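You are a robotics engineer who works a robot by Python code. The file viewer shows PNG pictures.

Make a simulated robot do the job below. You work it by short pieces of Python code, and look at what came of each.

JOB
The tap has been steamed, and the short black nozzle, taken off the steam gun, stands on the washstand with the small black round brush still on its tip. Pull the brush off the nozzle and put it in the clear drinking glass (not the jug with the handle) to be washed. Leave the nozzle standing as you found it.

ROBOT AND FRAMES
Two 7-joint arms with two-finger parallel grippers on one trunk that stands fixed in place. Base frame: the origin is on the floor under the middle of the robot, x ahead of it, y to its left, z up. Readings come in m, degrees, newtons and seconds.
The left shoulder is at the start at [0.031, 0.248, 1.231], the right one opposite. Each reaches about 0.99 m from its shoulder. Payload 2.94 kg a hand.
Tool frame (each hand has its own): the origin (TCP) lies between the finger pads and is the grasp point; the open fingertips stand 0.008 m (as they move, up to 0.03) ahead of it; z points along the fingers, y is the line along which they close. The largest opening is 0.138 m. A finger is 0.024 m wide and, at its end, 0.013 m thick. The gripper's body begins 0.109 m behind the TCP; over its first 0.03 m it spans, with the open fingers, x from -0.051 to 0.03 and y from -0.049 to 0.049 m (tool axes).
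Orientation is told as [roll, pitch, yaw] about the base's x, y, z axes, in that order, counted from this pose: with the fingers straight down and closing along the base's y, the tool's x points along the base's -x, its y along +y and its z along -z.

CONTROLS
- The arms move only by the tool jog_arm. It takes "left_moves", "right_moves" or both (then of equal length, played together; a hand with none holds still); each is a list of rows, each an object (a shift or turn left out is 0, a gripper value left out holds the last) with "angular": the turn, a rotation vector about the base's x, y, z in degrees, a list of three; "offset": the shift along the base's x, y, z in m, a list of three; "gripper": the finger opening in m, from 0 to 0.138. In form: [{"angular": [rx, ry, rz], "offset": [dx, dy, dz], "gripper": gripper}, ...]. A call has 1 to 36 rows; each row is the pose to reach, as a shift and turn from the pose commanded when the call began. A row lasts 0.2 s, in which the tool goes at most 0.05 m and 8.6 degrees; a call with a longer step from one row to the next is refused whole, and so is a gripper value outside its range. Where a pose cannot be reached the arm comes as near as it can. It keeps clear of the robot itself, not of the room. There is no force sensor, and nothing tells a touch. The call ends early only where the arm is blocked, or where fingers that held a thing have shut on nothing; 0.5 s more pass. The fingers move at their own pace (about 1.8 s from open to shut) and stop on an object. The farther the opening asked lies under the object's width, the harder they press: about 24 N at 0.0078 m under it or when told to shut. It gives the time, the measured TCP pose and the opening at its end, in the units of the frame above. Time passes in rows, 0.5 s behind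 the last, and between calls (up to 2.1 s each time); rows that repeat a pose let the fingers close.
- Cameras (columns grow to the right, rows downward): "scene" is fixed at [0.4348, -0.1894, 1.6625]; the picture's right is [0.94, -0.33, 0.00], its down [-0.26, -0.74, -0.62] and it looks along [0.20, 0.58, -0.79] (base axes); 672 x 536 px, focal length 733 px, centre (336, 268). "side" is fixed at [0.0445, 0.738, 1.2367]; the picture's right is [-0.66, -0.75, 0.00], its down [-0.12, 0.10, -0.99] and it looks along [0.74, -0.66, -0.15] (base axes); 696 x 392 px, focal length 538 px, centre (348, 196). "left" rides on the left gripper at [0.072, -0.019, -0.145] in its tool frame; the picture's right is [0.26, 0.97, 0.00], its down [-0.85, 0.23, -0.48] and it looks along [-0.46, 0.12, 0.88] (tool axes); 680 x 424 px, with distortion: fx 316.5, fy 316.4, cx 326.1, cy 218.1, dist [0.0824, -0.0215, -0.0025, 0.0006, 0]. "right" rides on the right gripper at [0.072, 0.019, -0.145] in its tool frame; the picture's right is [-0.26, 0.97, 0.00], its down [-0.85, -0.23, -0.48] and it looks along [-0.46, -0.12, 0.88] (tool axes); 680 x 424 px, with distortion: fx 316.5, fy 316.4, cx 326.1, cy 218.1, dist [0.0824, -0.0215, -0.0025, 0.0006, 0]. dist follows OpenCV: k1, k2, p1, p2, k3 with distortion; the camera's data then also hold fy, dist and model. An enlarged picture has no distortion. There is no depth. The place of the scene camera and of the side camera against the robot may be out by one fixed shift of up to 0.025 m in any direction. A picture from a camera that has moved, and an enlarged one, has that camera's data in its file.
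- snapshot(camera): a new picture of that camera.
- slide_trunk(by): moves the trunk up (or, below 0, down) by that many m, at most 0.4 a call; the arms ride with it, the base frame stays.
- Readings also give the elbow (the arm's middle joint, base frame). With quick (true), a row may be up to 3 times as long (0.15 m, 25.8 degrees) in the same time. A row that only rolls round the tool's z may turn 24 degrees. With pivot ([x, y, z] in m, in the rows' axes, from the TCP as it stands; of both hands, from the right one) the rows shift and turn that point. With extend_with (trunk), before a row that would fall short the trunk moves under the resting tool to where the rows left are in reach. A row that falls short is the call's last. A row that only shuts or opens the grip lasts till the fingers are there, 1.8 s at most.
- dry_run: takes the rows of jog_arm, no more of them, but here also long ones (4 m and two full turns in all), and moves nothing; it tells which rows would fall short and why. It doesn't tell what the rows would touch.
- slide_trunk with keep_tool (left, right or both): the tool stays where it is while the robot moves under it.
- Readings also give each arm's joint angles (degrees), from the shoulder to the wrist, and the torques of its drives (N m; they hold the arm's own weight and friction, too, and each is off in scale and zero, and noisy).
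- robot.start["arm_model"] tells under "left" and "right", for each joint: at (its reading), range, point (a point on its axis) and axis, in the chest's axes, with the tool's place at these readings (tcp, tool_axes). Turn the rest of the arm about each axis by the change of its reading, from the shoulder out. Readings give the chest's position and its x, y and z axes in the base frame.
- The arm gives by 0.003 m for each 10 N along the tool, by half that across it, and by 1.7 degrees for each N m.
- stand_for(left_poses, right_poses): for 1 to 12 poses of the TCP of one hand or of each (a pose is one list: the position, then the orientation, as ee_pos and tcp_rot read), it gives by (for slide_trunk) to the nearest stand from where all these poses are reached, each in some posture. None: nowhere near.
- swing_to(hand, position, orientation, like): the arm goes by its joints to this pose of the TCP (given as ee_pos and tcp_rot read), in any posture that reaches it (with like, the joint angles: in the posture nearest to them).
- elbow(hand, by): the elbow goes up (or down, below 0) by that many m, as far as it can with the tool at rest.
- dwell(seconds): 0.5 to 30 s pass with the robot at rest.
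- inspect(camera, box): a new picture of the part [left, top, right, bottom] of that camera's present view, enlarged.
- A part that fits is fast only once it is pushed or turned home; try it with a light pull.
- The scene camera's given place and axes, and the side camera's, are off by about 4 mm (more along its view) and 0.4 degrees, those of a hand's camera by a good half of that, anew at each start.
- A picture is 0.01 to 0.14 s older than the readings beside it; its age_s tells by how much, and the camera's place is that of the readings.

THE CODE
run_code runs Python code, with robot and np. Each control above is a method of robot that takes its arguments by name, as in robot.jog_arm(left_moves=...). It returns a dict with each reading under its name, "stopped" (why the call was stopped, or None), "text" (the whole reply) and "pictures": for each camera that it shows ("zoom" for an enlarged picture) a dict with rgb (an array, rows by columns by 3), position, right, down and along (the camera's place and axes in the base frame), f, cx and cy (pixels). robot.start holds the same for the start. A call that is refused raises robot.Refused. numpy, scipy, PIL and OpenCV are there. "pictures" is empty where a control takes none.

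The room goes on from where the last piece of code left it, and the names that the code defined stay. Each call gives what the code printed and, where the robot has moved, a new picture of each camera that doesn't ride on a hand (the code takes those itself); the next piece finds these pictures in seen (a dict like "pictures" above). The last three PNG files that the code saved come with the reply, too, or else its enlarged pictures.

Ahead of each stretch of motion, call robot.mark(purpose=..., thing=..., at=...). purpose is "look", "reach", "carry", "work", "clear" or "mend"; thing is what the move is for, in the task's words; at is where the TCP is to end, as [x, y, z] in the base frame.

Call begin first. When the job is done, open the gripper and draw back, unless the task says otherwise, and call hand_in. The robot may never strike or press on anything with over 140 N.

Request:
begin()

```text
The code runs in /workdir/runs/start0.
time: 0.0
left_ee_pos: [0.4987, 0.503, 1.2296]
left_tcp_rot: [0.0, 0.0, 0.1]
left_width: 0.1379
left_joint angles: [-24.1, 132.6, 35.5, 91.4, 129.1, -89.9, 17.4]
left_joint torques: [9.13, 14.25, 5.02, -3.91, -1.07, 0.18, 0.11]
left_elbow: [0.1374, 0.5199, 1.4656]
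right_ee_pos: [0.5735, -0.0346, 1.1613]
right_tcp_rot: [0.0, 0.1, 0.0]
right_width: 0.1381
right_joint angles: [101.7, 41.1, -70.0, 74.3, -78.0, 100.7, -123.7]
right_joint torques: [21.97, 5.95, 9.59, 0.18, 1.09, -0.44, 0.03]
right_elbow: [0.4125, -0.3349, 1.3494]
trunk travel left (down, up): [-0.4, 0.334]
chest position: [0.021, 0.0001, 1.2299]
chest axes: [[0.9984, 0.0, -0.0564], [0.0, 1.0, -0.0003], [0.0564, 0.0003, 0.9984]]
at 0 s; pictures: scene, side
```

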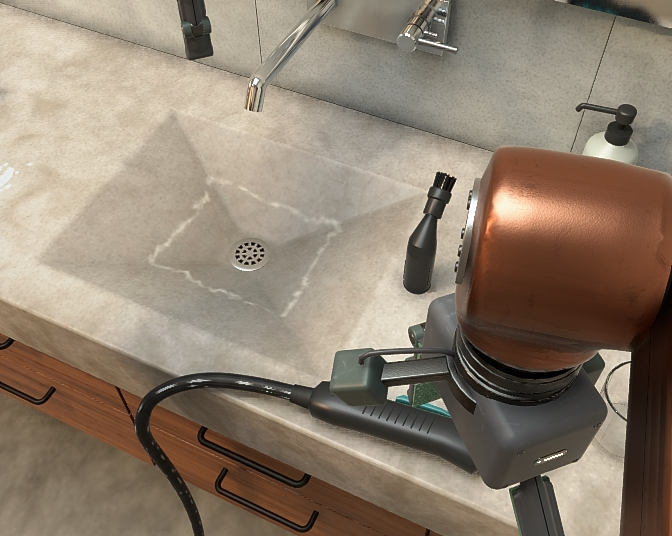

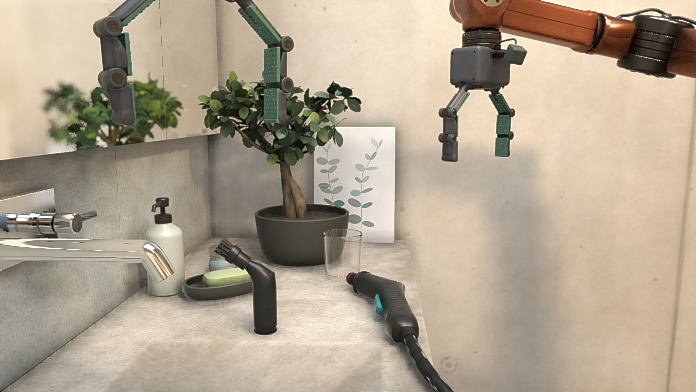

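```python
import numpy as np, json
from PIL import Image
print(robot.start.keys())
print(robot.start['text'])
print(json.dumps(robot.start['arm_model'],default=lambda o:o.tolist()))
P={}
for c in ['left','right','scene','side']:
    r=robot.snapshot(camera=c)
    p=r['pictures'][c]; P[c]=p
    print(c,{k:v for k,v in p.items() if k!='rgb'})
    Image.fromarray(p['rgb']).save(f'{c}0.png')
for c in ['left','right']:
    Image.fromarray(P[c]['rgb']).resize((1360,848),Image.LANCZOS).save(f'{c}0b.png')
```

```text
dict_keys(['stopped', 'text', 'time', 'left_ee_pos', 'left_tcp_rot', 'left_width', 'left_joint angles', 'left_joint torques', 'left_elbow', 'right_ee_pos', 'right_tcp_rot', 'right_width', 'right_joint angles', 'right_joint torques', 'right_elbow', 'trunk travel left (down, up)', 'chest position', 'chest axes', 'pictures', 'arm_model'])
time: 0.0
left_ee_pos: [0.4987, 0.503, 1.2296]
left_tcp_rot: [0.0, 0.0, 0.1]
left_width: 0.1379
left_joint angles: [-24.1, 132.6, 35.5, 91.4, 129.1, -89.9, 17.4]
left_joint torques: [9.13, 14.25, 5.02, -3.91, -1.07, 0.18, 0.11]
left_elbow: [0.1374, 0.5199, 1.4656]
right_ee_pos: [0.5735, -0.0346, 1.1613]
right_tcp_rot: [0.0, 0.1, 0.0]
right_width: 0.1381
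right_joint angles: [101.7, 41.1, -70.0, 74.3, -78.0, 100.7, -123.7]
right_joint torques: [21.97, 5.95, 9.59, 0.18, 1.09, -0.44, 0.03]
right_elbow: [0.4125, -0.3349, 1.3494]
trunk travel left (down, up): [-0.4, 0.334]
chest position: [0.021, 0.0001, 1.2299]
chest axes: [[0.9984, 0.0, -0.0564], [0.0, 1.0, -0.0003], [0.0564, 0.0003, 0.9984]]
{"left": {"at": [-24.05, 132.6, 35.54, 91.36, 129.09, -89.92, 17.44], "range": [[-66.0, 170.0], [-23.0, 147.0], [-147.0, 147.0], [2.0, 144.0], [-164.0, 164.0], [-115.0, 115.0], [-172.0, 172.0]], "point": [[0.0196, 0.1746, 0.0002], [0.0107, 0.248, 0.002], [0.0303, 0.3319, 0.0741], [0.1064, 0.5187, 0.2443], [0.218, 0.509, 0.2705], [0.4615, 0.5011, 0.284], [0.4646, 0.5011, 0.229]], "axis": [[0.0001, -0.9553, -0.2958], [0.9133, 0.1206, -0.389], [-0.1747, -0.747, -0.6415], [0.2315, 0.6021, -0.7641], [-0.9526, 0.2996, -0.0524], [-0.2992, -0.9541, -0.0172], [-0.0565, -0.0003, 0.9984]], "slides": [false, false, false, false, false, false, false], "tcp": [0.476, 0.5012, 0.0274], "tool_axes": [[-0.9984, -0.0001, -0.0565], [-0.0001, 1.0, 0.0003], [0.0565, 0.0003, -0.9984]]}, "right": {"at": [101.72, 41.06, -69.95, 74.29, -77.98, 100.68, -123.68], "range": [[-66.0, 170.0], [-23.0, 147.0], [-147.0, 147.0], [2.0, 144.0], [-164.0, 164.0], [-115.0, 115.0], [-172.0, 172.0]], "point": [[0.0196, -0.1753, 0.0001], [0.041, -0.2414, 0.0252], [0.1415, -0.2787, 0.0586], [0.3858, -0.3358, 0.141], [0.4695, -0.2635, 0.1727], [0.5405, -0.0351, 0.2205], [0.5435, -0.035, 0.1656]], "axis": [[-0.0001, -0.9554, 0.2953], [0.2035, -0.2891, -0.9354], [0.8953, -0.3317, 0.2973], [-0.327, -0.0362, 0.9443], [0.5336, 0.8177, 0.2161], [-0.831, 0.5544, -0.046], [0.0558, 0.0008, -0.9984]], "slides": [false, false, false, false, false, false, false], "tcp": [0.5548, -0.0349, -0.0361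], "tool_axes": [[-0.9984, -0.0002, -0.0558], [-0.0002, 1.0, 0.0008], [0.0558, 0.0008, -0.9984]]}}
left {'position': array([0.4262, 0.4832, 1.3759]), 'right': array([-2.631e-01,  9.648e-01, -8.000e-04]), 'down': array([0.8479, 0.2316, 0.477 ]), 'along': array([ 0.4604,  0.1249, -0.8789]), 'f': 316.5, 'cx': 326.1, 'cy': 218.1, 'fy': 316.4, 'dist': array([ 0.0824, -0.0215, -0.0025,  0.0006,  0.    ]), 'model': 'radial', 'age_s': 0.028}
right {'position': array([ 0.4994, -0.0138,  1.3087]), 'right': array([ 2.617e-01,  9.651e-01, -4.000e-04]), 'down': array([ 0.8499, -0.2303,  0.4741]), 'along': array([ 0.4574, -0.1245, -0.8805]), 'f': 316.5, 'cx': 326.1, 'cy': 218.1, 'fy': 316.4, 'dist': array([ 0.0824, -0.0215, -0.0025,  0.0006,  0.    ]), 'model': 'radial', 'age_s': 0.04}
scene {'position': array([ 0.4348, -0.1894,  1.6625]), 'right': array([ 0.9434, -0.3317,  0.    ]), 'down': array([-0.2611, -0.7425, -0.6169]), 'along': array([ 0.2047,  0.582 , -0.787 ]), 'f': 732.6, 'cx': 336.0, 'cy': 268.0, 'age_s': 0.027}
side {'position': array([0.0445, 0.738 , 1.2367]), 'right': array([-0.6647, -0.7472,  0.    ]), 'down': array([-0.1154,  0.1027, -0.988 ]), 'along': array([ 0.7382, -0.6567, -0.1545]), 'f': 538.5, 'cx': 348.0, 'cy': 196.0, 'age_s': 0.03}
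at 0 s; pictures: side0.png, left0b.png, right0b.png
```

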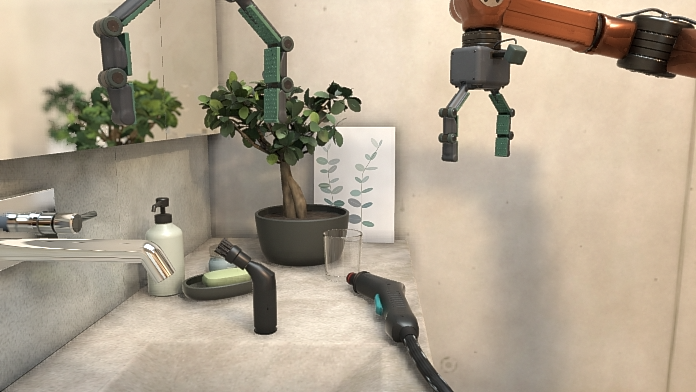

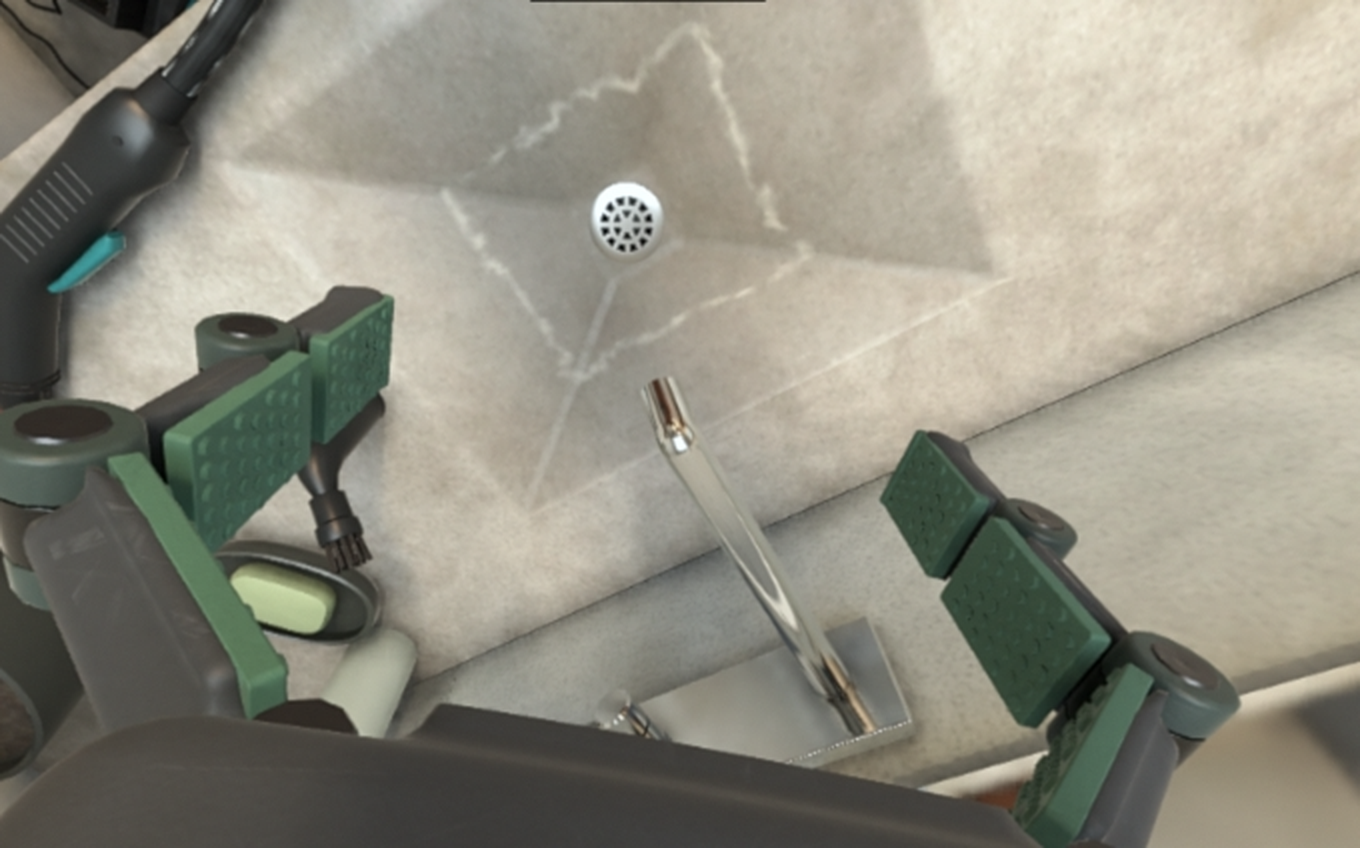

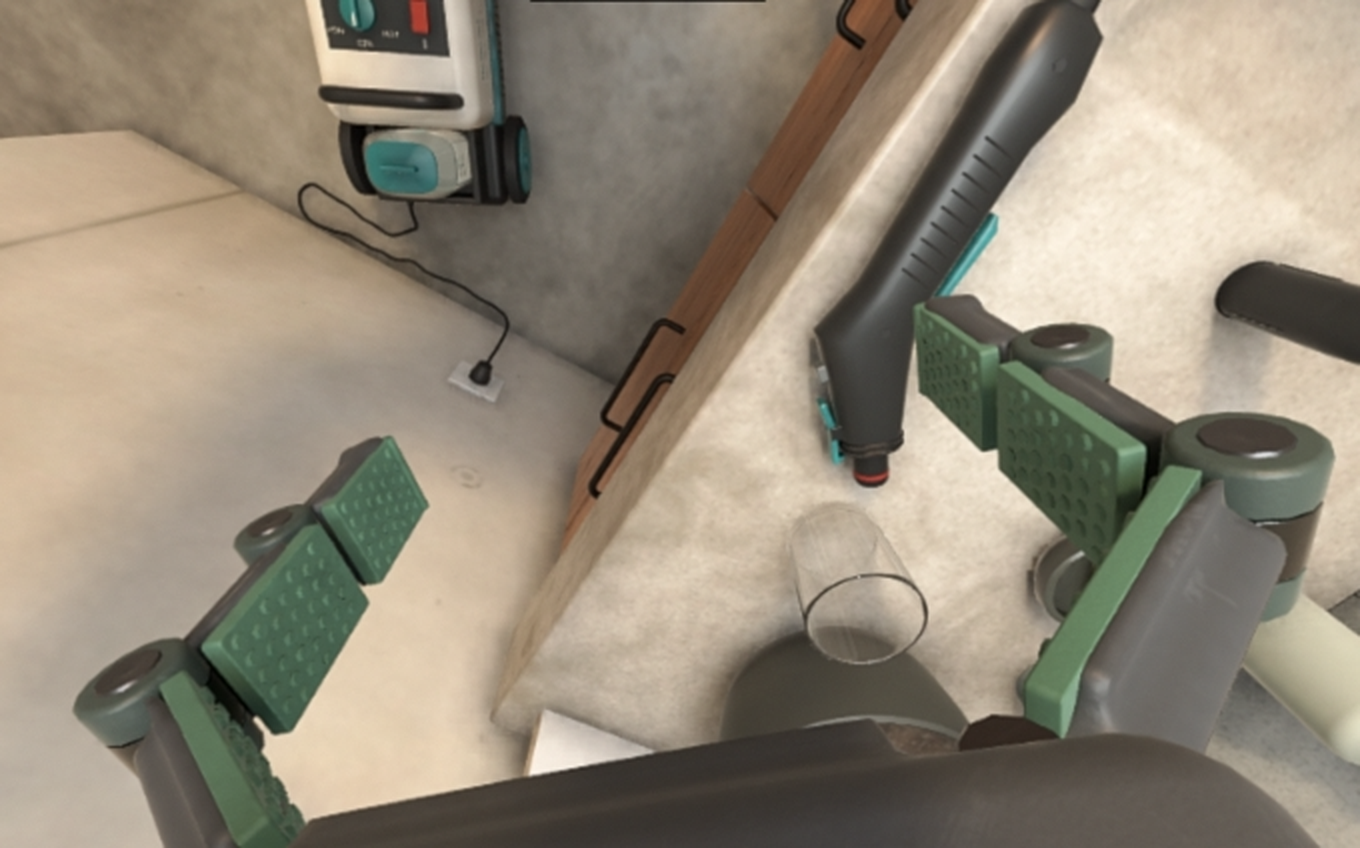

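```python
Z={}
def insp(c,box,name):
    r=robot.inspect(camera=c,box=box)
    p=r['pictures']['zoom']; Z[name]=p
    print(name,p['rgb'].shape,{k:v for k,v in p.items() if k!='rgb'})
    Image.fromarray(p['rgb']).save(name+'.png')
    return p
insp('scene',[360,160,520,305],'sc_n')
insp('side',[180,225,340,345],'si_n')
insp('left',[110,180,230,300],'le_n')
```

```text
sc_n (536, 672, 3) {'position': array([ 0.4348, -0.1894,  1.6625]), 'right': array([ 0.9434, -0.3317,  0.    ]), 'down': array([-0.2611, -0.7425, -0.6169]), 'along': array([ 0.2047,  0.582 , -0.787 ]), 'f': 2708.2, 'cx': -48.4, 'cy': 399.2, 'age_s': 0.027}
si_n (392, 696, 3) {'position': array([0.0445, 0.738 , 1.2367]), 'right': array([-0.6647, -0.7472,  0.    ]), 'down': array([-0.1154,  0.1027, -0.988 ]), 'along': array([ 0.7382, -0.6567, -0.1545]), 'f': 1759.1, 'cx': 635.5, 'cy': -94.7, 'age_s': 0.03}
le_n (423, 680, 3) {'position': array([0.4262, 0.4832, 1.3759]), 'right': array([-2.631e-01,  9.648e-01, -8.000e-04]), 'down': array([0.8479, 0.2316, 0.477 ]), 'along': array([ 0.4604,  0.1249, -0.8789]), 'f': 1127.1, 'cx': 882.5, 'cy': 134.1, 'age_s': 0.028}
at 0 s; pictures: sc_n.png, si_n.png, le_n.png
```

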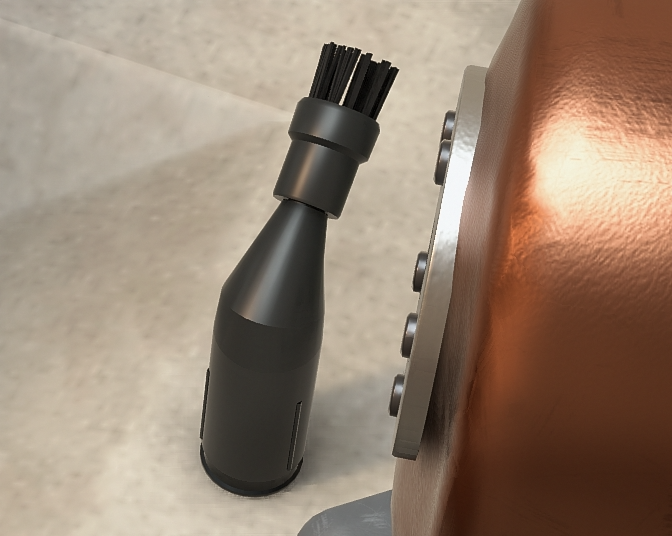

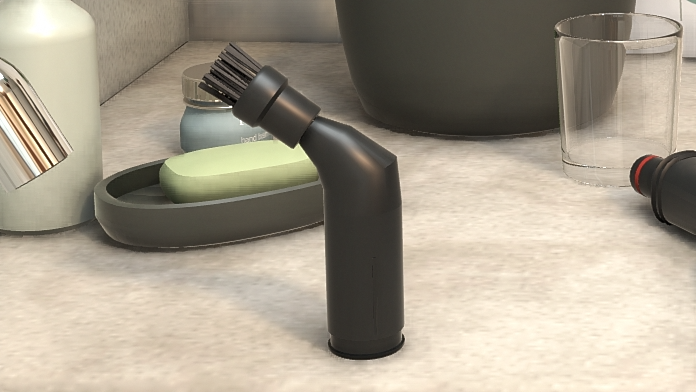

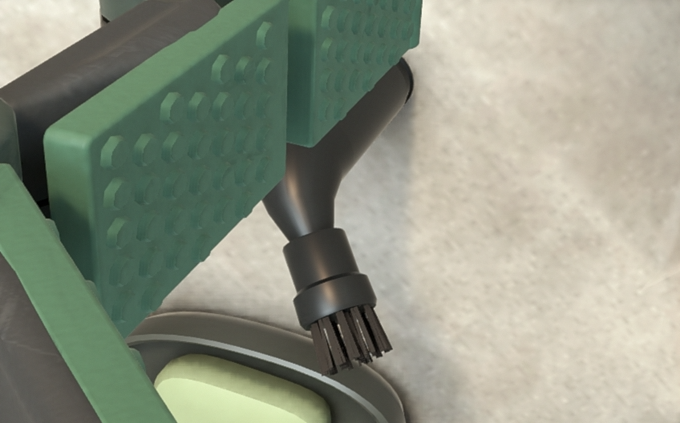

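```python
insp('right',[560,100,680,210],'ri_n')
insp('right',[360,210,500,350],'ri_g')
insp('side',[300,215,420,300],'si_g')
```

```text
ri_n (423, 680, 3) {'position': array([ 0.4994, -0.0138,  1.3087]), 'right': array([ 2.617e-01,  9.651e-01, -4.000e-04]), 'down': array([ 0.8499, -0.2303,  0.4741]), 'along': array([ 0.4574, -0.1245, -0.8805]), 'f': 1266.9, 'cx': -669.8, 'cy': 450.3, 'age_s': 0.04}
ri_g (423, 680, 3) {'position': array([ 0.4994, -0.0138,  1.3087]), 'right': array([ 2.617e-01,  9.651e-01, -4.000e-04]), 'down': array([ 0.8499, -0.2303,  0.4741]), 'along': array([ 0.4574, -0.1245, -0.8805]), 'f': 966.8, 'cx': 29.3, 'cy': 24.7, 'age_s': 0.04}
si_g (392, 696, 3) {'position': array([0.0445, 0.738 , 1.2367]), 'right': array([-0.6647, -0.7472,  0.    ]), 'down': array([-0.1154,  0.1027, -0.988 ]), 'along': array([ 0.7382, -0.6567, -0.1545]), 'f': 2483.5, 'cx': 292.7, 'cy': -87.6, 'age_s': 0.03}
at 0 s; pictures: ri_n.png, ri_g.png, si_g.png
```

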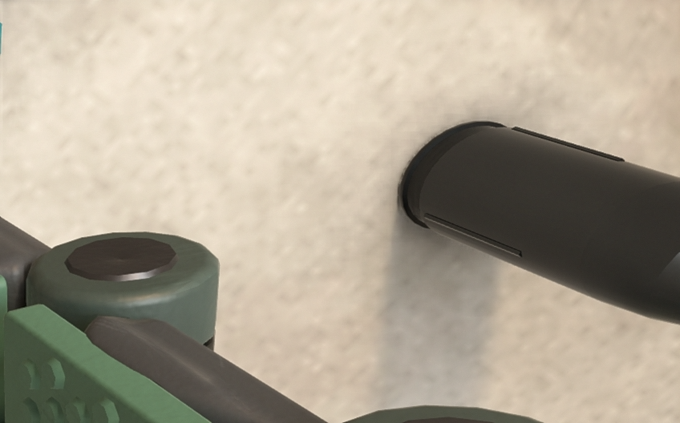

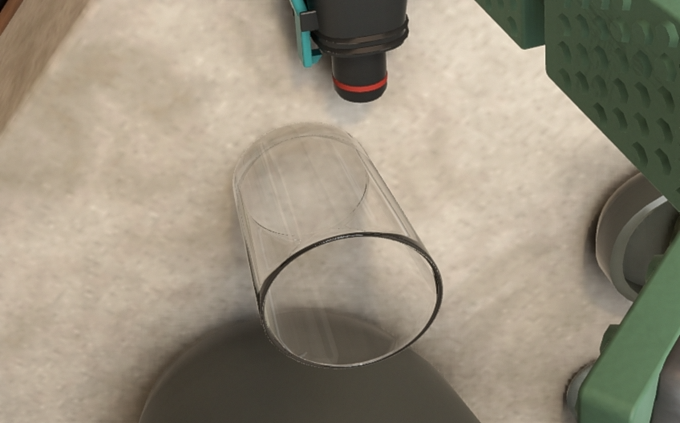

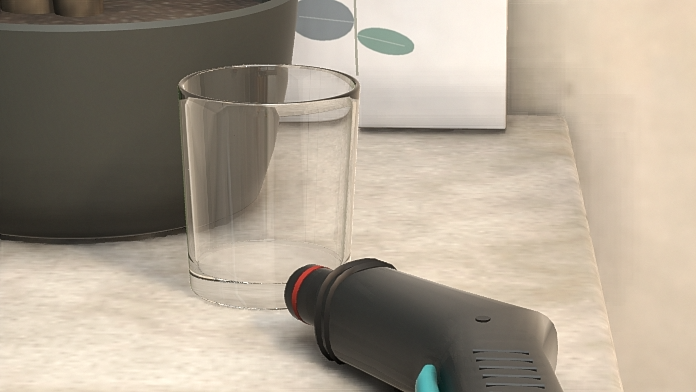

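```python
insp('scene',[194,210,306,300],'sc_d')
insp('left',[270,80,360,140],'le_d')
insp('side',[420,80,540,170],'si_r')
```

```text
sc_d (536, 672, 3) {'position': array([ 0.4348, -0.1894,  1.6625]), 'right': array([ 0.9434, -0.3317,  0.    ]), 'down': array([-0.2611, -0.7425, -0.6169]), 'along': array([ 0.2047,  0.582 , -0.787 ]), 'f': 4363.3, 'cx': 848.2, 'cy': 345.4, 'age_s': 0.027}
le_d (423, 680, 3) {'position': array([0.4262, 0.4832, 1.3759]), 'right': array([-2.631e-01,  9.648e-01, -8.000e-04]), 'down': array([0.8479, 0.2316, 0.477 ]), 'along': array([ 0.4604,  0.1249, -0.8789]), 'f': 2295.6, 'cx': 419.8, 'cy': 984.5, 'age_s': 0.028}
si_r (392, 696, 3) {'position': array([0.0445, 0.738 , 1.2367]), 'right': array([-0.6647, -0.7472,  0.    ]), 'down': array([-0.1154,  0.1027, -0.988 ]), 'along': array([ 0.7382, -0.6567, -0.1545]), 'f': 2345.5, 'cx': -226.9, 'cy': 505.2, 'age_s': 0.03}
at 0 s; pictures: sc_d.png, le_d.png, si_r.png
```

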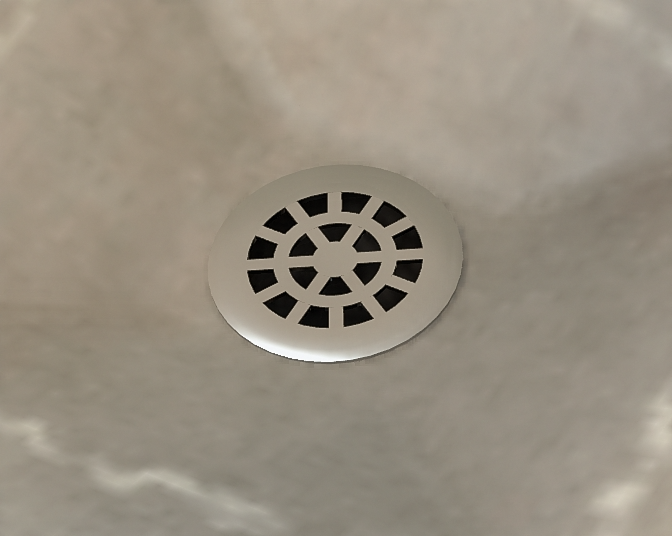

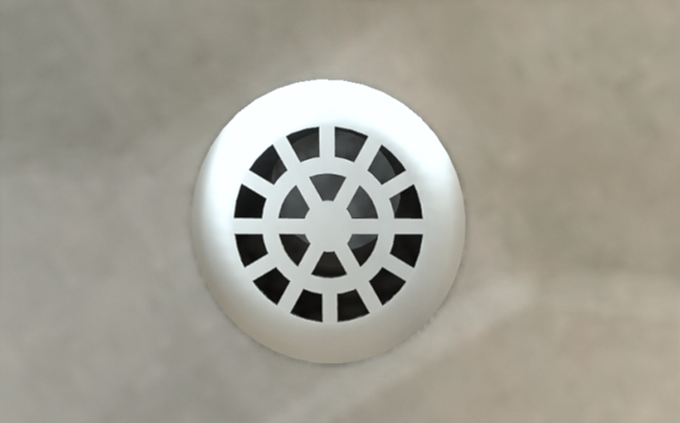

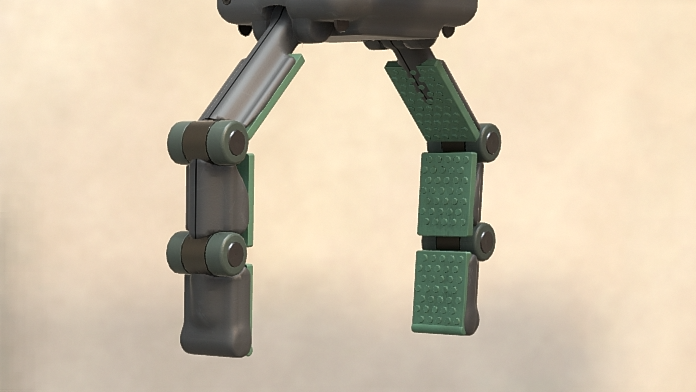

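```python
from scipy.optimize import least_squares
from scipy.spatial.transform import Rotation as Rot
import cv2
def ray(p,u,v):
    if 'dist' in p and p.get('dist') is not None:
        K=np.array([[p['f'],0,p['cx']],[0,p.get('fy',p['f']),p['cy']],[0,0,1]])
        x,y=cv2.undistortPoints(np.array([[[u,v]]],float),K,np.array(p['dist'])).ravel()
    else:
        x,y=(u-p['cx'])/p['f'],(v-p['cy'])/p['f']
    d=np.array(p['along'])+x*np.array(p['right'])+y*np.array(p['down'])
    return np.array(p['position'],float),d/np.linalg.norm(d)
def proj(p,X,shift=0):
    d=np.atleast_2d(X)-(np.array(p['position'])+shift)
    z=d@p['along']; x=d@p['right']/z; y=d@p['down']/z
    if p.get('dist') is not None:
        k1,k2,p1,p2,k3=p['dist']; r2=x*x+y*y; s=1+k1*r2+k2*r2*r2
        x,y=x*s+2*p1*x*y+p2*(r2+2*x*x), y*s+p1*(r2+2*y*y)+2*p2*x*y
    return np.stack([p['cx']+p['f']*x,p['cy']+p.get('fy',p['f'])*y],-1)
def tri(rs):
    A=np.zeros((3,3));b=np.zeros(3)
    for o,d in rs:
        M=np.eye(3)-np.outer(d,d);A+=M;b+=M@o
    X=np.linalg.solve(A,b)
    return X,[round(float(np.linalg.norm(np.cross(X-o,d)))*1000,1) for o,d in rs]
obs={'drain':[('sc_d',335,259),('le_d',328,225)],
'base':[('sc_n',252,458),('si_n',367,345),('ri_n',467,176)],
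'btop':[('sc_n',361,58),('si_n',217,68),('le_n',358,358)],
'bcol':[('sc_n',308,202),('si_n',305,128),('le_n',315,242)],
'rim':[('ri_g',350,299),('si_g',269,84)],
'guntip':[('ri_g',360,92),('si_g',300,292)]}
np.set_printoptions(precision=4,suppress=True)
for k,v in obs.items():
    print(k,tri([ray(Z[n],u,w) for n,u,w in v]))
print(proj(Z['si_r'],np.array([[0.5735,-0.0346-0.069,1.1533],[0.5735,-0.0346+0.069,1.1533]])))
print(proj(P['side'],np.array([[0.4987,0.503-0.069,1.2216],[0.4987,0.503+0.069,1.2216]])))
print(proj(P['scene'],np.array([[0.4987,0.503-0.069,1.2216],[0.5735,-0.0346+0.069,1.1533]])))
insp('side',[80,40,310,150],'si_l')
insp('scene',[150,0,262,90],'sc_l')
insp('scene',[560,320,672,480],'sc_g')
```

```text
drain (array([0.5332, 0.4888, 0.834 ]), [7.4, 7.4])
base (array([0.7152, 0.3112, 0.9047]), [6.7, 0.7, 6.5])
btop (array([0.763 , 0.3593, 1.0356]), [7.0, 2.6, 7.8])
bcol (array([0.7342, 0.3304, 1.0076]), [6.9, 2.4, 7.8])
rim (array([0.8363, 0.0435, 0.9937]), [4.1, 4.1])
guntip (array([0.7808, 0.0752, 0.9206]), [3.6, 3.6])
[[453.188  345.542 ]
 [244.9486 367.2336]]
[[273.0695 127.1247]
 [133.5437 130.2372]]
[[187.5332  57.6436]
 [410.1463 414.3401]]
si_l (392, 696, 3) {'position': array([0.0445, 0.738 , 1.2367]), 'right': array([-0.6647, -0.7472,  0.    ]), 'down': array([-0.1154,  0.1027, -0.988 ]), 'along': array([ 0.7382, -0.6567, -0.1545]), 'f': 1629.6, 'cx': 811.0, 'cy': 501.6, 'age_s': 0.03}
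sc_l (536, 672, 3) {'position': array([ 0.4348, -0.1894,  1.6625]), 'right': array([ 0.9434, -0.3317,  0.    ]), 'down': array([-0.2611, -0.7425, -0.6169]), 'along': array([ 0.2047,  0.582 , -0.787 ]), 'f': 4363.3, 'cx': 1110.2, 'cy': 1596.1, 'age_s': 0.027}
sc_g (536, 672, 3) {'position': array([ 0.4348, -0.1894,  1.6625]), 'right': array([ 0.9434, -0.3317,  0.    ]), 'down': array([-0.2611, -0.7425, -0.6169]), 'along': array([ 0.2047,  0.582 , -0.787 ]), 'f': 2454.3, 'cx': -453.6, 'cy': -174.2, 'age_s': 0.027}
at 0 s; pictures: si_l.png, sc_l.png, sc_g.png
```

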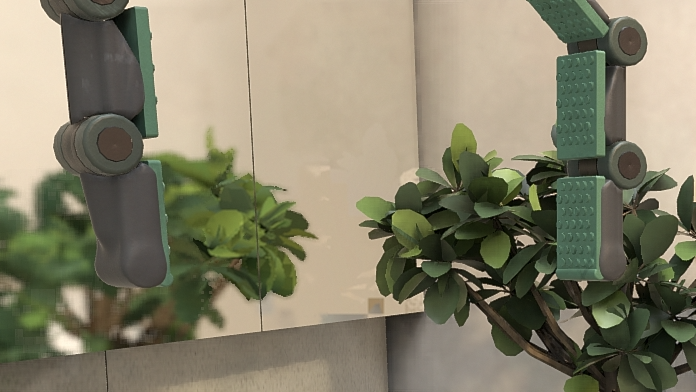

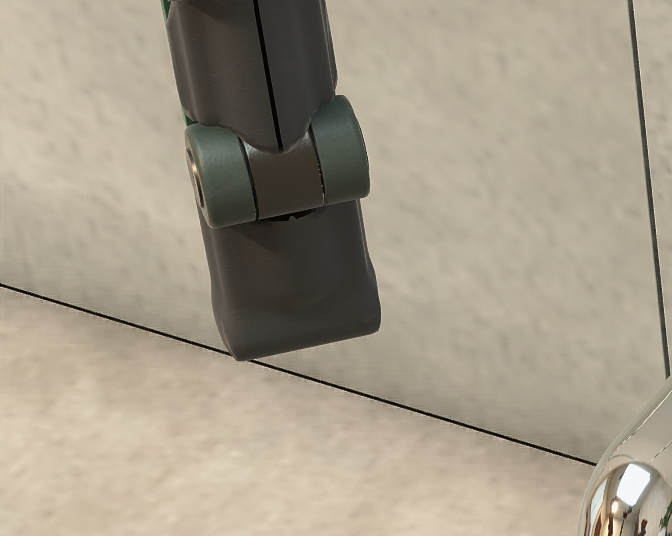

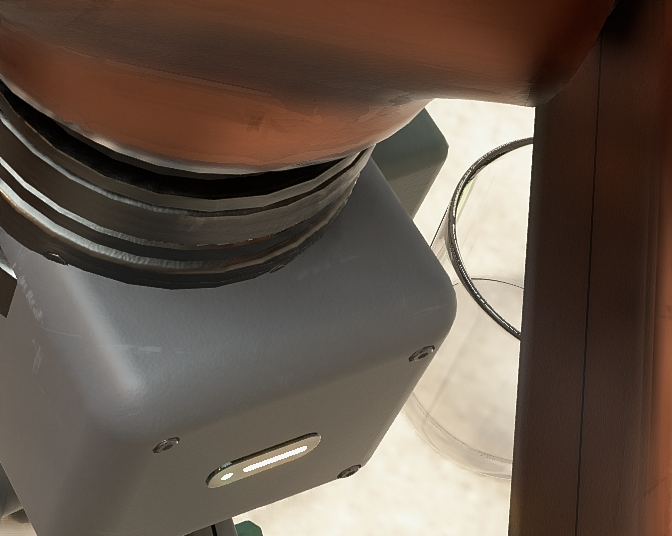

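```python
known=[('si_r',438,332,[0.5735,-0.1036,1.1533],1.5),('si_l',578,279,[0.4987,0.434,1.2216],1.5),('sc_l',310,345,[0.4987,0.425,1.2216],3)]
cam_of={'sc':'scene','si':'side','le':'left','ri':'right'}
cams=['scene','side','left','right']
def adj(p,c,x):
    i=cams.index(c); q=dict(p)
    t=x[3+6*i:6+6*i]+(x[:3] if i<2 else 0); R=Rot.from_rotvec(x[6+6*i:9+6*i])
    q['position']=np.array(p['position'])+t
    for k in ['right','down','along']: q[k]=R.apply(p[k])
    return q
names=list(obs)
def res(x):
    r=list(x[:3]/0.015)
    for i in range(4):
        s=1 if i<2 else 0.55
        r+=list(x[3+6*i:6+6*i]/(0.003*s))+list(x[6+6*i:9+6*i]/np.radians(0.27*s))
    def add(n,u,v,X,s):
        o,d=ray(adj(Z[n],cam_of[n[:2]],x),u,v); r.extend(np.cross(np.array(X)-o,d)/(s*1e-3))
    for j,k in enumerate(names):
        for n,u,v in obs[k]: add(n,u,v,x[27+3*j:30+3*j],2.5 if k=='guntip' else 1.2)
    for n,u,v,X,s in known: add(n,u,v,X,s)
    return np.array(r)
x0=np.concatenate([np.zeros(27)]+[tri([ray(Z[n],u,w) for n,u,w in obs[k]])[0] for k in names])
sol=least_squares(res,x0); XS=sol.x
print(sol.cost,XS[:3]); print(XS[3:27].reshape(4,6))
for j,k in enumerate(names): print(k,XS[27+3*j:30+3*j],tri([ray(adj(Z[n],cam_of[n[:2]],XS),u,w) for n,u,w in obs[k]])[1])
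insp('side',[0,150,260,392],'si_w')
insp('side',[170,50,420,300],'si_p')
insp('scene',[380,0,672,220],'sc_w')
```

```text
2.613337575453489 [-0.0099  0.0044 -0.0047]
[[-0.0009 -0.0004 -0.0008 -0.0016  0.0025  0.0007]
 [ 0.0005  0.0005  0.0006  0.0018 -0.0015 -0.001 ]
 [ 0.0002 -0.      0.0001 -0.     -0.0003 -0.    ]
 [-0.0002 -0.     -0.0001 -0.0011  0.      0.0011]]
drain [0.5264 0.4882 0.8331] [0.1, 0.1]
base [0.7089 0.3136 0.8998] [0.5, 0.6, 1.1]
btop [0.7549 0.3615 1.0336] [0.5, 0.6, 0.1]
bcol [0.7266 0.3325 1.0053] [0.3, 0.3, 0.1]
rim [0.8364 0.0424 0.9893] [0.9, 0.9]
guntip [0.7811 0.0743 0.9149] [0.4, 0.4]
si_w (392, 696, 3) {'position': array([0.0445, 0.738 , 1.2367]), 'right': array([-0.6647, -0.7472,  0.    ]), 'down': array([-0.1154,  0.1027, -0.988 ]), 'along': array([ 0.7382, -0.6567, -0.1545]), 'f': 872.3, 'cx': 563.7, 'cy': 74.5, 'age_s': 0.03}
si_p (392, 696, 3) {'position': array([0.0445, 0.738 , 1.2367]), 'right': array([-0.6647, -0.7472,  0.    ]), 'down': array([-0.1154,  0.1027, -0.988 ]), 'along': array([ 0.7382, -0.6567, -0.1545]), 'f': 844.4, 'cx': 431.1, 'cy': 228.9, 'age_s': 0.03}
sc_w (536, 672, 3) {'position': array([ 0.4348, -0.1894,  1.6625]), 'right': array([ 0.9434, -0.3317,  0.    ]), 'down': array([-0.2611, -0.7425, -0.6169]), 'along': array([ 0.2047,  0.582 , -0.787 ]), 'f': 1686.1, 'cx': -101.3, 'cy': 616.8, 'age_s': 0.027}
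at 0 s; pictures: si_w.png, si_p.png, sc_w.png
```

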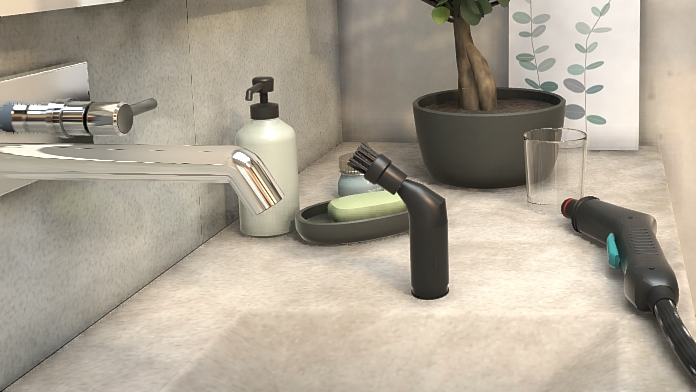

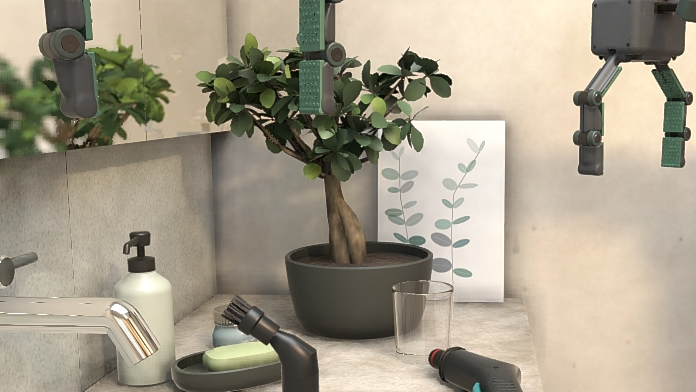

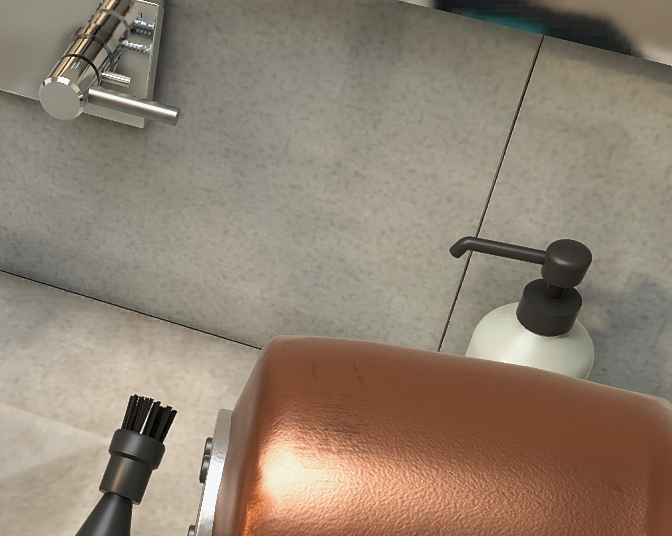

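```python
def A(n):
    return adj(P[n],n,XS) if n in P else adj(Z[n],cam_of[n[:2]],XS)
def onz(n,u,v,z):
    o,d=ray(A(n),u,v); return o+d*(z-o[2])/d[2]
def T(*a): return tri([ray(A(n),u,v) for n,u,v in a])
w1=onz('scene',0,9,0.9);w2=onz('sc_w',260,349,0.9);print('wall',w1,w2,np.degrees(np.arctan2(*(w2-w1)[[1,0]])))
print('wall L',onz('left',679,136,.9),onz('left',210,339,.9))
print('edge',onz('right',470,10,.9),onz('right',265,340,.9),onz('scene',0,296,.9))
print('spout tip',T(('scene',254,109),('side',163,277),('left',330,190)))
print('spout bend',T(('scene',257,82),('side',148,250),('left',339,221)))
print('valve end',T(('sc_w',62,99),('si_w',124,118)))
print('lever end',T(('sc_w',177,116),('si_w',155,104)))
print('disp top',T(('sc_w',569,252),('si_w',263,78)))
print('disp spout',T(('sc_w',455,252),('si_w',249,99)))
print('dish',onz('si_n',95,195,.92),onz('left',190,300,.92),onz('ri_g',596,240,.92))
print('gun back',T(('scene',300,396),('side',410,340),('left',88,41)))
print('gun screw',T(('right',530,33),('left',59,70)))
print('gun trig',T(('right',497,110),('left',60,119)))
print('pot',onz('si_p',360,338,.9))
print('bend',T(('sc_n',270,300),('si_n',360,185)))
insp('scene',[0,110,130,240],'sc_j')
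insp('side',[205,230,285,290],'si_b')
insp('scene',[390,160,490,250],'sc_b')
```

```text
wall [0.241  1.1365 0.9   ] [0.9127 0.5025 0.9   ] -43.34616901903392
wall L [0.4182 0.9979 0.9   ] [1.0215 0.3907 0.9   ]
edge [0.512  0.1382 0.9   ] [ 0.9268 -0.2455  0.9   ] [0.1996 0.4719 0.9   ]
spout tip (array([0.5619, 0.5253, 1.0615]), [2.3, 4.6, 5.1])
spout bend (array([0.5747, 0.5372, 1.0915]), [1.6, 1.2, 0.5])
valve end (array([0.7783, 0.5503, 1.0906]), [1.1, 1.1])
lever end (array([0.8309, 0.5119, 1.0908]), [0.5, 0.5])
disp top (array([0.9825, 0.3518, 1.0785]), [0.6, 0.6])
disp spout (array([0.9392, 0.3859, 1.0644]), [0.1, 0.1])
dish [0.947  0.3374 0.92  ] [0.9014 0.3481 0.92  ] [0.8999 0.1815 0.92  ]
gun back (array([0.5118, 0.2019, 0.9148]), [3.4, 0.8, 3.9])
gun screw (array([0.5465, 0.1799, 0.9354]), [0.0, 0.0])
gun trig (array([0.6171, 0.1589, 0.9152]), [0.8, 0.8])
pot [0.9538 0.0579 0.9   ]
bend (array([0.7082, 0.3164, 0.9795]), [1.5, 1.5])
sc_j (536, 672, 3) {'position': array([ 0.4348, -0.1894,  1.6625]), 'right': array([ 0.9434, -0.3317,  0.    ]), 'down': array([-0.2611, -0.7425, -0.6169]), 'along': array([ 0.2047,  0.582 , -0.787 ]), 'f': 3020.7, 'cx': 1385.4, 'cy': 651.4, 'age_s': 0.027}
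si_b (392, 696, 3) {'position': array([0.0445, 0.738 , 1.2367]), 'right': array([-0.6647, -0.7472,  0.    ]), 'down': array([-0.1154,  0.1027, -0.988 ]), 'along': array([ 0.7382, -0.6567, -0.1545]), 'f': 3518.2, 'cx': 1020.9, 'cy': -222.1, 'age_s': 0.03}
sc_b (536, 672, 3) {'position': array([ 0.4348, -0.1894,  1.6625]), 'right': array([ 0.9434, -0.3317,  0.    ]), 'down': array([-0.2611, -0.7425, -0.6169]), 'along': array([ 0.2047,  0.582 , -0.787 ]), 'f': 4363.3, 'cx': -283.4, 'cy': 643.2, 'age_s': 0.027}
at 0 s; pictures: sc_j.png, si_b.png, sc_b.png
```

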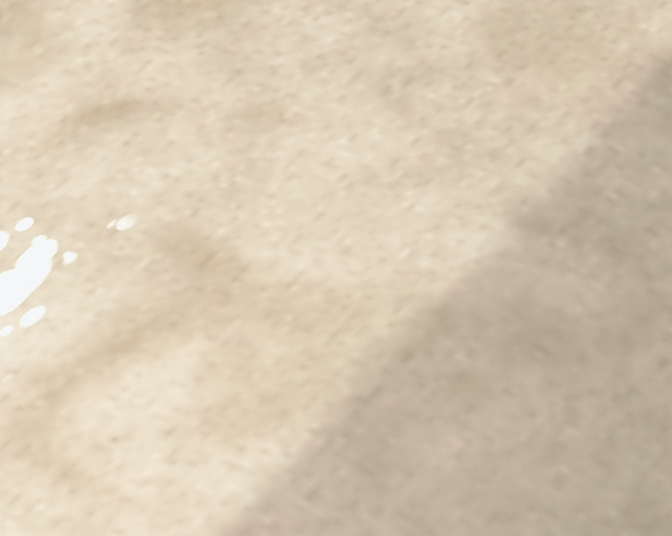

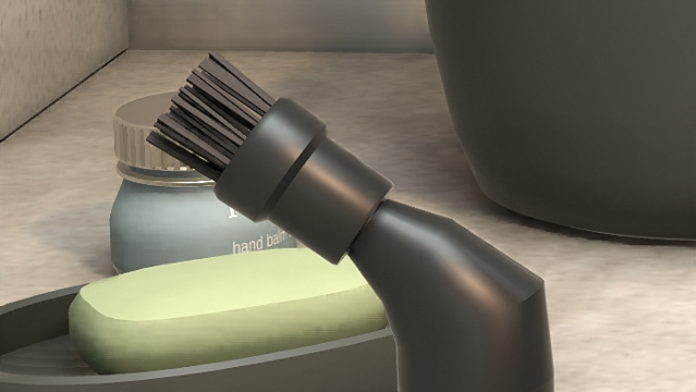

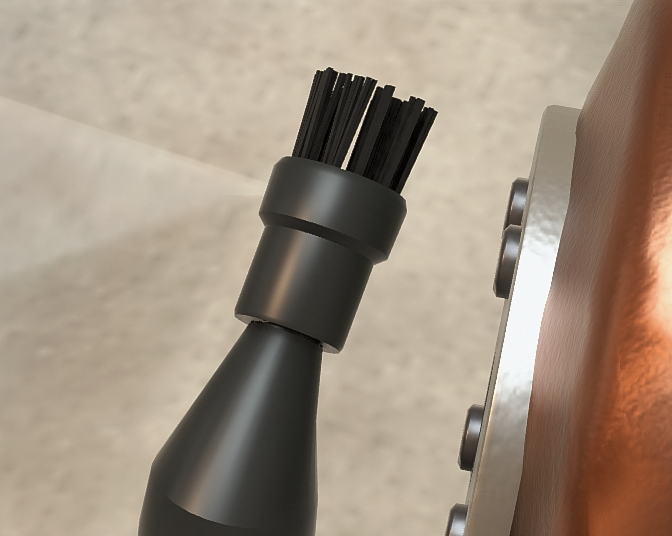

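```python
R0=np.diag([-1.,1,-1])
def rpy2R(r): return Rot.from_euler('xyz',r,degrees=True).as_matrix()@R0
def R2rpy(R): return Rot.from_matrix(R@R0.T).as_euler('xyz',degrees=True)
def Rap(az,p): return rpy2R([0,-(90-p),az])
base=XS[30:33].copy(); btop=XS[33:36].copy(); bcol=XS[36:39].copy(); rim=XS[39:42].copy()
ax=(btop-bcol)/np.linalg.norm(btop-bcol); print(ax,np.linalg.norm(btop-bcol))
G=bcol+ax*0.023
for p in [30,35,40,45,50,55]:
    R=Rap(45,p); a=G-0.016*R[:,2]
    r=robot.stand_for(right_poses=[list(a)+list(R2rpy(R)),list(a+ax*0.04)+list(R2rpy(R))])
    print('brush',p,r['text'])
for p in [50,60,70,80,90]:
    R=Rap(20,p); a=rim+[0,0,0.005]
    r=robot.stand_for(right_poses=[list(a)+list(R2rpy(R))])
    print('glass R',p,r['text'])
    R=Rap(-15,p)
    r=robot.stand_for(left_poses=[list(a)+list(R2rpy(R))])
    print('glass L',p,r['text'])
```

```text
[0.5725 0.5872 0.5723] 0.049405447843112744
brush 30 by: -0.2
brush 35 by: -0.2
brush 40 by: -0.2
brush 45 by: None
brush 50 by: None
brush 55 by: None
glass R 50 by: -0.2
glass L 50 by: -0.2
glass R 60 by: -0.2
glass L 60 by: -0.2
glass R 70 by: None
glass L 70 by: None
glass R 80 by: None
glass L 80 by: None
glass R 90 by: None
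glass L 90 by: None
at 0 s; pictures: scene, side
```

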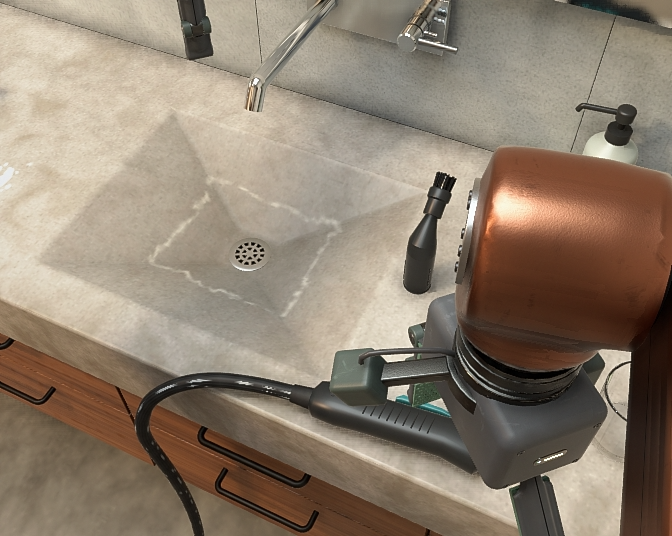

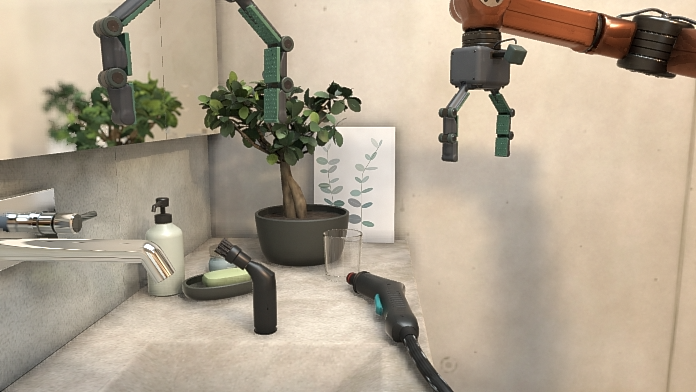

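```python
AM=robot.start['arm_model']
S=robot.start
def fk(h,q,chest=None):
    m=AM[h]; R=np.eye(3); t=np.zeros(3); pts=[]
    for i in range(7):
        p=np.array(m['point'][i]); a=np.array(m['axis'][i]); a=a/np.linalg.norm(a)
        pts.append(R@p+t)
        Ri=Rot.from_rotvec(a*np.radians(q[i]-m['at'][i])).as_matrix()
        t=t+R@(p-Ri@p); R=R@Ri
    tcp=R@np.array(m['tcp'])+t; Rt=R@np.array(m['tool_axes']).T
    c,C=chest if chest is not None else (np.array(S['chest position']),np.array(S['chest axes']).T)
    return C@tcp+c,C@Rt,np.array(pts)@C.T+c
for h in ['left','right']:
    a=fk(h,S[h+'_joint angles']); print(a[0],R2rpy(a[1]));print(a[2])
def row(h,pos,R,g=None,S0=None):
    S0=S0 or S
    d={'offset':list(map(float,np.array(pos)-S0[h+'_ee_pos'])),'angular':list(map(float,Rot.from_matrix(R@rpy2R(S0[h+'_tcp_rot']).T).as_rotvec(degrees=True)))}
    if g is not None: d['gripper']=float(g)
    return d
for p in [10,20,25,30,35]:
    R=Rap(45,p); a=G-0.016*R[:,2]
    r=robot.dry_run(right_moves=[row('right',a,R),row('right',a+ax*.04,R)])
    print('R brush',p,r['text'])
for p in [40,50,55,60]:
    R=Rap(20,p); a=rim+[0,0,0.005]
    print('R glass',p,robot.dry_run(right_moves=[row('right',a,R)])['text'])
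    R=Rap(-15,p)
    print('L glass',p,robot.dry_run(left_moves=[row('left',a,R)])['text'])
```

```text
[0.4976 0.5014 1.2295] [ 0.0013  0.0799 -0.0253]
[[0.0406 0.1747 1.2289]
 [0.0318 0.2481 1.2312]
 [0.0555 0.332  1.3021]
 [0.1411 0.5189 1.4676]
 [0.2541 0.5092 1.4872]
 [0.4979 0.5014 1.4865]
 [0.4978 0.5014 1.4314]]
[ 0.573  -0.0355  1.1622] [-0.0412  0.0528 -0.0195]
[[ 0.0406 -0.1752  1.2289]
 [ 0.0634 -0.2413  1.2528]
 [ 0.1656 -0.2787  1.2805]
 [ 0.4141 -0.3359  1.3489]
 [ 0.4995 -0.2637  1.3757]
 [ 0.5733 -0.0353  1.4192]
 [ 0.5732 -0.0353  1.3642]]
R brush 10 every row is in reach
R brush 20 every row is in reach
R brush 25 every row is in reach
R brush 30 every row is in reach
R brush 35 right hand would fall short: row 2 (row 2: joint 7 at its end (1 is at the shoulder); short by 0.005 m and 0.0 degrees; another posture of the arm reaches the last pose; with extend_with the robot looks for a place from which the rows are in reach)
R glass 40 every row is in reach
L glass 40 left hand would fall short: row 1 (row 1: joint 1, 2 at its end (1 is at the shoulder); short by 0.284 m and 24.0 degrees; another posture of the arm reaches the last pose; with extend_with the robot looks for a place from which the rows are in reach)
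R glass 50 every row is in reach
L glass 50 left hand would fall short: row 1 (row 1: joint 1, 2 at its end (1 is at the shoulder); short by 0.311 m and 21.0 degrees; another posture of the arm reaches the last pose; with extend_with the robot looks for a place from which the rows are in reach)
R glass 55 every row is in reach
L glass 55 left hand would fall short: row 1 (row 1: joint 1, 2 at its end (1 is at the shoulder); short by 0.326 m and 20.0 degrees; another posture of the arm reaches the last pose; with extend_with the robot looks for a place from which the rows are in reach)
R glass 60 every row is in reach
L glass 60 left hand would fall short: row 1 (row 1: joint 1, 2 at its end (1 is at the shoulder); short by 0.34 m and 18.0 degrees; another posture of the arm reaches the last pose; with extend_with the robot looks for a place from which the rows are in reach)
at 0 s; pictures: scene, side
```

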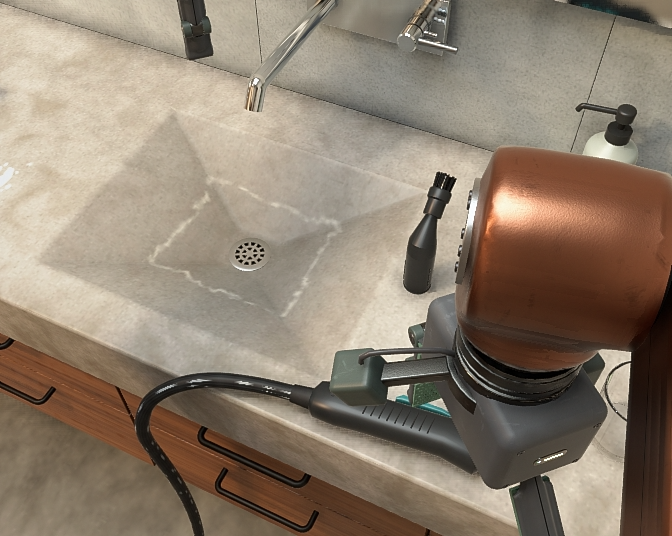

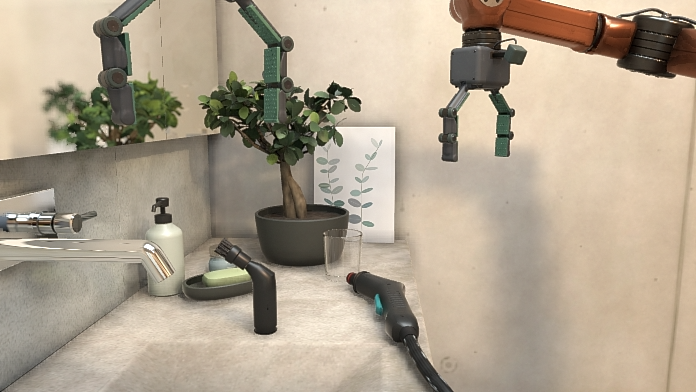

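```python
def ik(h,pos,R,q0,chest=None,w=0.0005):
    lo,hi=np.array(AM[h]['range']).T
    def f(q):
        p,Rt,_=fk(h,q,chest)
        return np.concatenate([(p-pos)*10,Rot.from_matrix(Rt@R.T).as_rotvec()*2,w*np.radians(q-q0)*10])
    s=least_squares(f,np.clip(q0,lo+1.1,hi-1.1),bounds=(lo+1,hi-1))
    p,Rt,pts=fk(h,s.x,chest)
    return s.x,np.linalg.norm(p-pos),np.degrees(Rot.from_matrix(Rt@R.T).magnitude()),pts
N=base+[0,0,0.055]
for az in [0,-15,-25]:
  for p in [15,25,35]:
    R=Rap(az,p); a=N-0.013*R[:,2]
    print('L noz',az,p,robot.dry_run(left_moves=[row('left',a-0.1*R[:,2],R),row('left',a,R)])['text'])
    q,e,er,pts=ik('left',a,R,np.array(S['left_joint angles'])); print('   ',q.round(0),round(e,4),round(er,1),pts[3])
    q,e,er,pts=ik('left',a,R,np.array([40,30,-30,90,0,0,0.])); print('   ',q.round(0),round(e,4),round(er,1),pts[3])
```

```text
L noz 0 15 left hand would fall short: row 1, 2 (row 1: joint 1, 2 at its end (1 is at the shoulder); short by 0.02 m and 4.0 degrees; another posture of the arm reaches the last pose; with extend_with the robot looks for a place from which the rows are in reach)
    [-65. 146.  39. 115. 163.  41. -33.] 0.0557 13.0 [0.2673 0.487  1.3907]
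    [ 11.  16.  -8. 112.  -6. -44.  23.] 0.0 0.0 [0.13   0.3426 0.8755]
L noz 0 25 left hand would fall short: row 2 (row 2: joint 1, 2 at its end (1 is at the shoulder); short by 0.079 m and 0.0 degrees; another posture of the arm reaches the last pose; with extend_with the robot looks for a place from which the rows are in reach)
    [-65. 146.  39. 112. 163.  34. -32.] 0.0449 13.0 [0.2673 0.4869 1.3908]
    [ 16.  23. -11. 114.   1. -60.  27.] 0.0 0.0 [0.1627 0.3823 0.8981]
L noz 0 35 left hand would fall short: row 2 (row 2: joint 1, 2 at its end (1 is at the shoulder); short by 0.044 m and 0.0 degrees; another posture of the arm reaches the last pose; with extend_with the robot looks for a place from which the rows are in reach)
    [-65. 146.  40. 109. 163.  25. -29.] 0.0366 15.8 [0.2674 0.4867 1.391 ]
    [ 22.  29. -14. 114.  10. -73.  30.] 0.0 0.0 [0.2003 0.4121 0.9277]
L noz -15 15 every row is in reach
    [-65. 146.  38. 113. 155.  35. -32.] 0.0456 8.6 [0.2671 0.4874 1.3904]
    [ 11.  38. -15. 111.  15. -32.  25.] 0.0 0.0 [0.1251 0.4696 0.9361]
L noz -15 25 left hand would fall short: row 2 (row 2: joint 1, 2, 7 at its end (1 is at the shoulder); short by 0.051 m and 0.0 degrees; another posture of the arm reaches the last pose; with extend_with the robot looks for a place from which the rows are in reach)
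    [-65. 146.  41. 110. 163.  27. -38.] 0.0342 4.5 [0.2676 0.4864 1.3913]
    [ 16.  45. -18. 114.  22. -45.  28.] 0.0 0.0 [0.1536 0.4994 0.971 ]
L noz -15 35 left hand would fall short: row 2 (row 2: joint 1, 2, 7 at its end (1 is at the shoulder); short by 0.025 m and 0.0 degrees; another posture of the arm reaches the last pose; with extend_with the robot looks for a place from which the rows are in reach)
    [-65. 146.  41. 106. 163.  17. -37.] 0.0271 6.0 [0.2677 0.4862 1.3915]
    [ 23.  51. -22. 114.  32. -56.  30.] 0.0 0.0 [0.1873 0.5193 1.0098]
L noz -25 15 every row is in reach
    [-65. 146.  34. 112. 137.  34. -20.] 0.0437 8.2 [0.2663 0.4891 1.389 ]
    [ 14.  54. -24. 108.  28. -18.  27.] 0.0 0.0 [0.1364 0.54   1.0102]
L noz -25 25 left hand would fall short: row 1, 2 (row 1: joint 1 at its end (1 is at the shoulder); short by 0.053 m and 13.0 degrees; another posture of the arm reaches the last pose; with extend_with the robot looks for a place from which the rows are in reach)
    [-65. 146.  37. 109. 144.  24. -25.] 0.0312 4.0 [0.267  0.4877 1.3901]
    [ 20.  60. -28. 111.  36. -29.  27.] 0.0 0.0 [0.1603 0.5584 1.0498]
L noz -25 35 left hand would fall short: row 1, 2 (row 1: joint 1 at its end (1 is at the shoulder); short by 0.026 m and 5.0 degrees; another posture of the arm reaches the last pose; with extend_with the robot looks for a place from which the rows are in reach)
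    [-65. 146.  42. 104. 160.  11. -40.] 0.0236 0.9 [0.2678 0.4858 1.3918]
    [ 26.  63. -30. 112.  47. -42.  24.] 0.0 0.0 [0.1881 0.5622 1.0775]
at 0 s; pictures: scene, side
```

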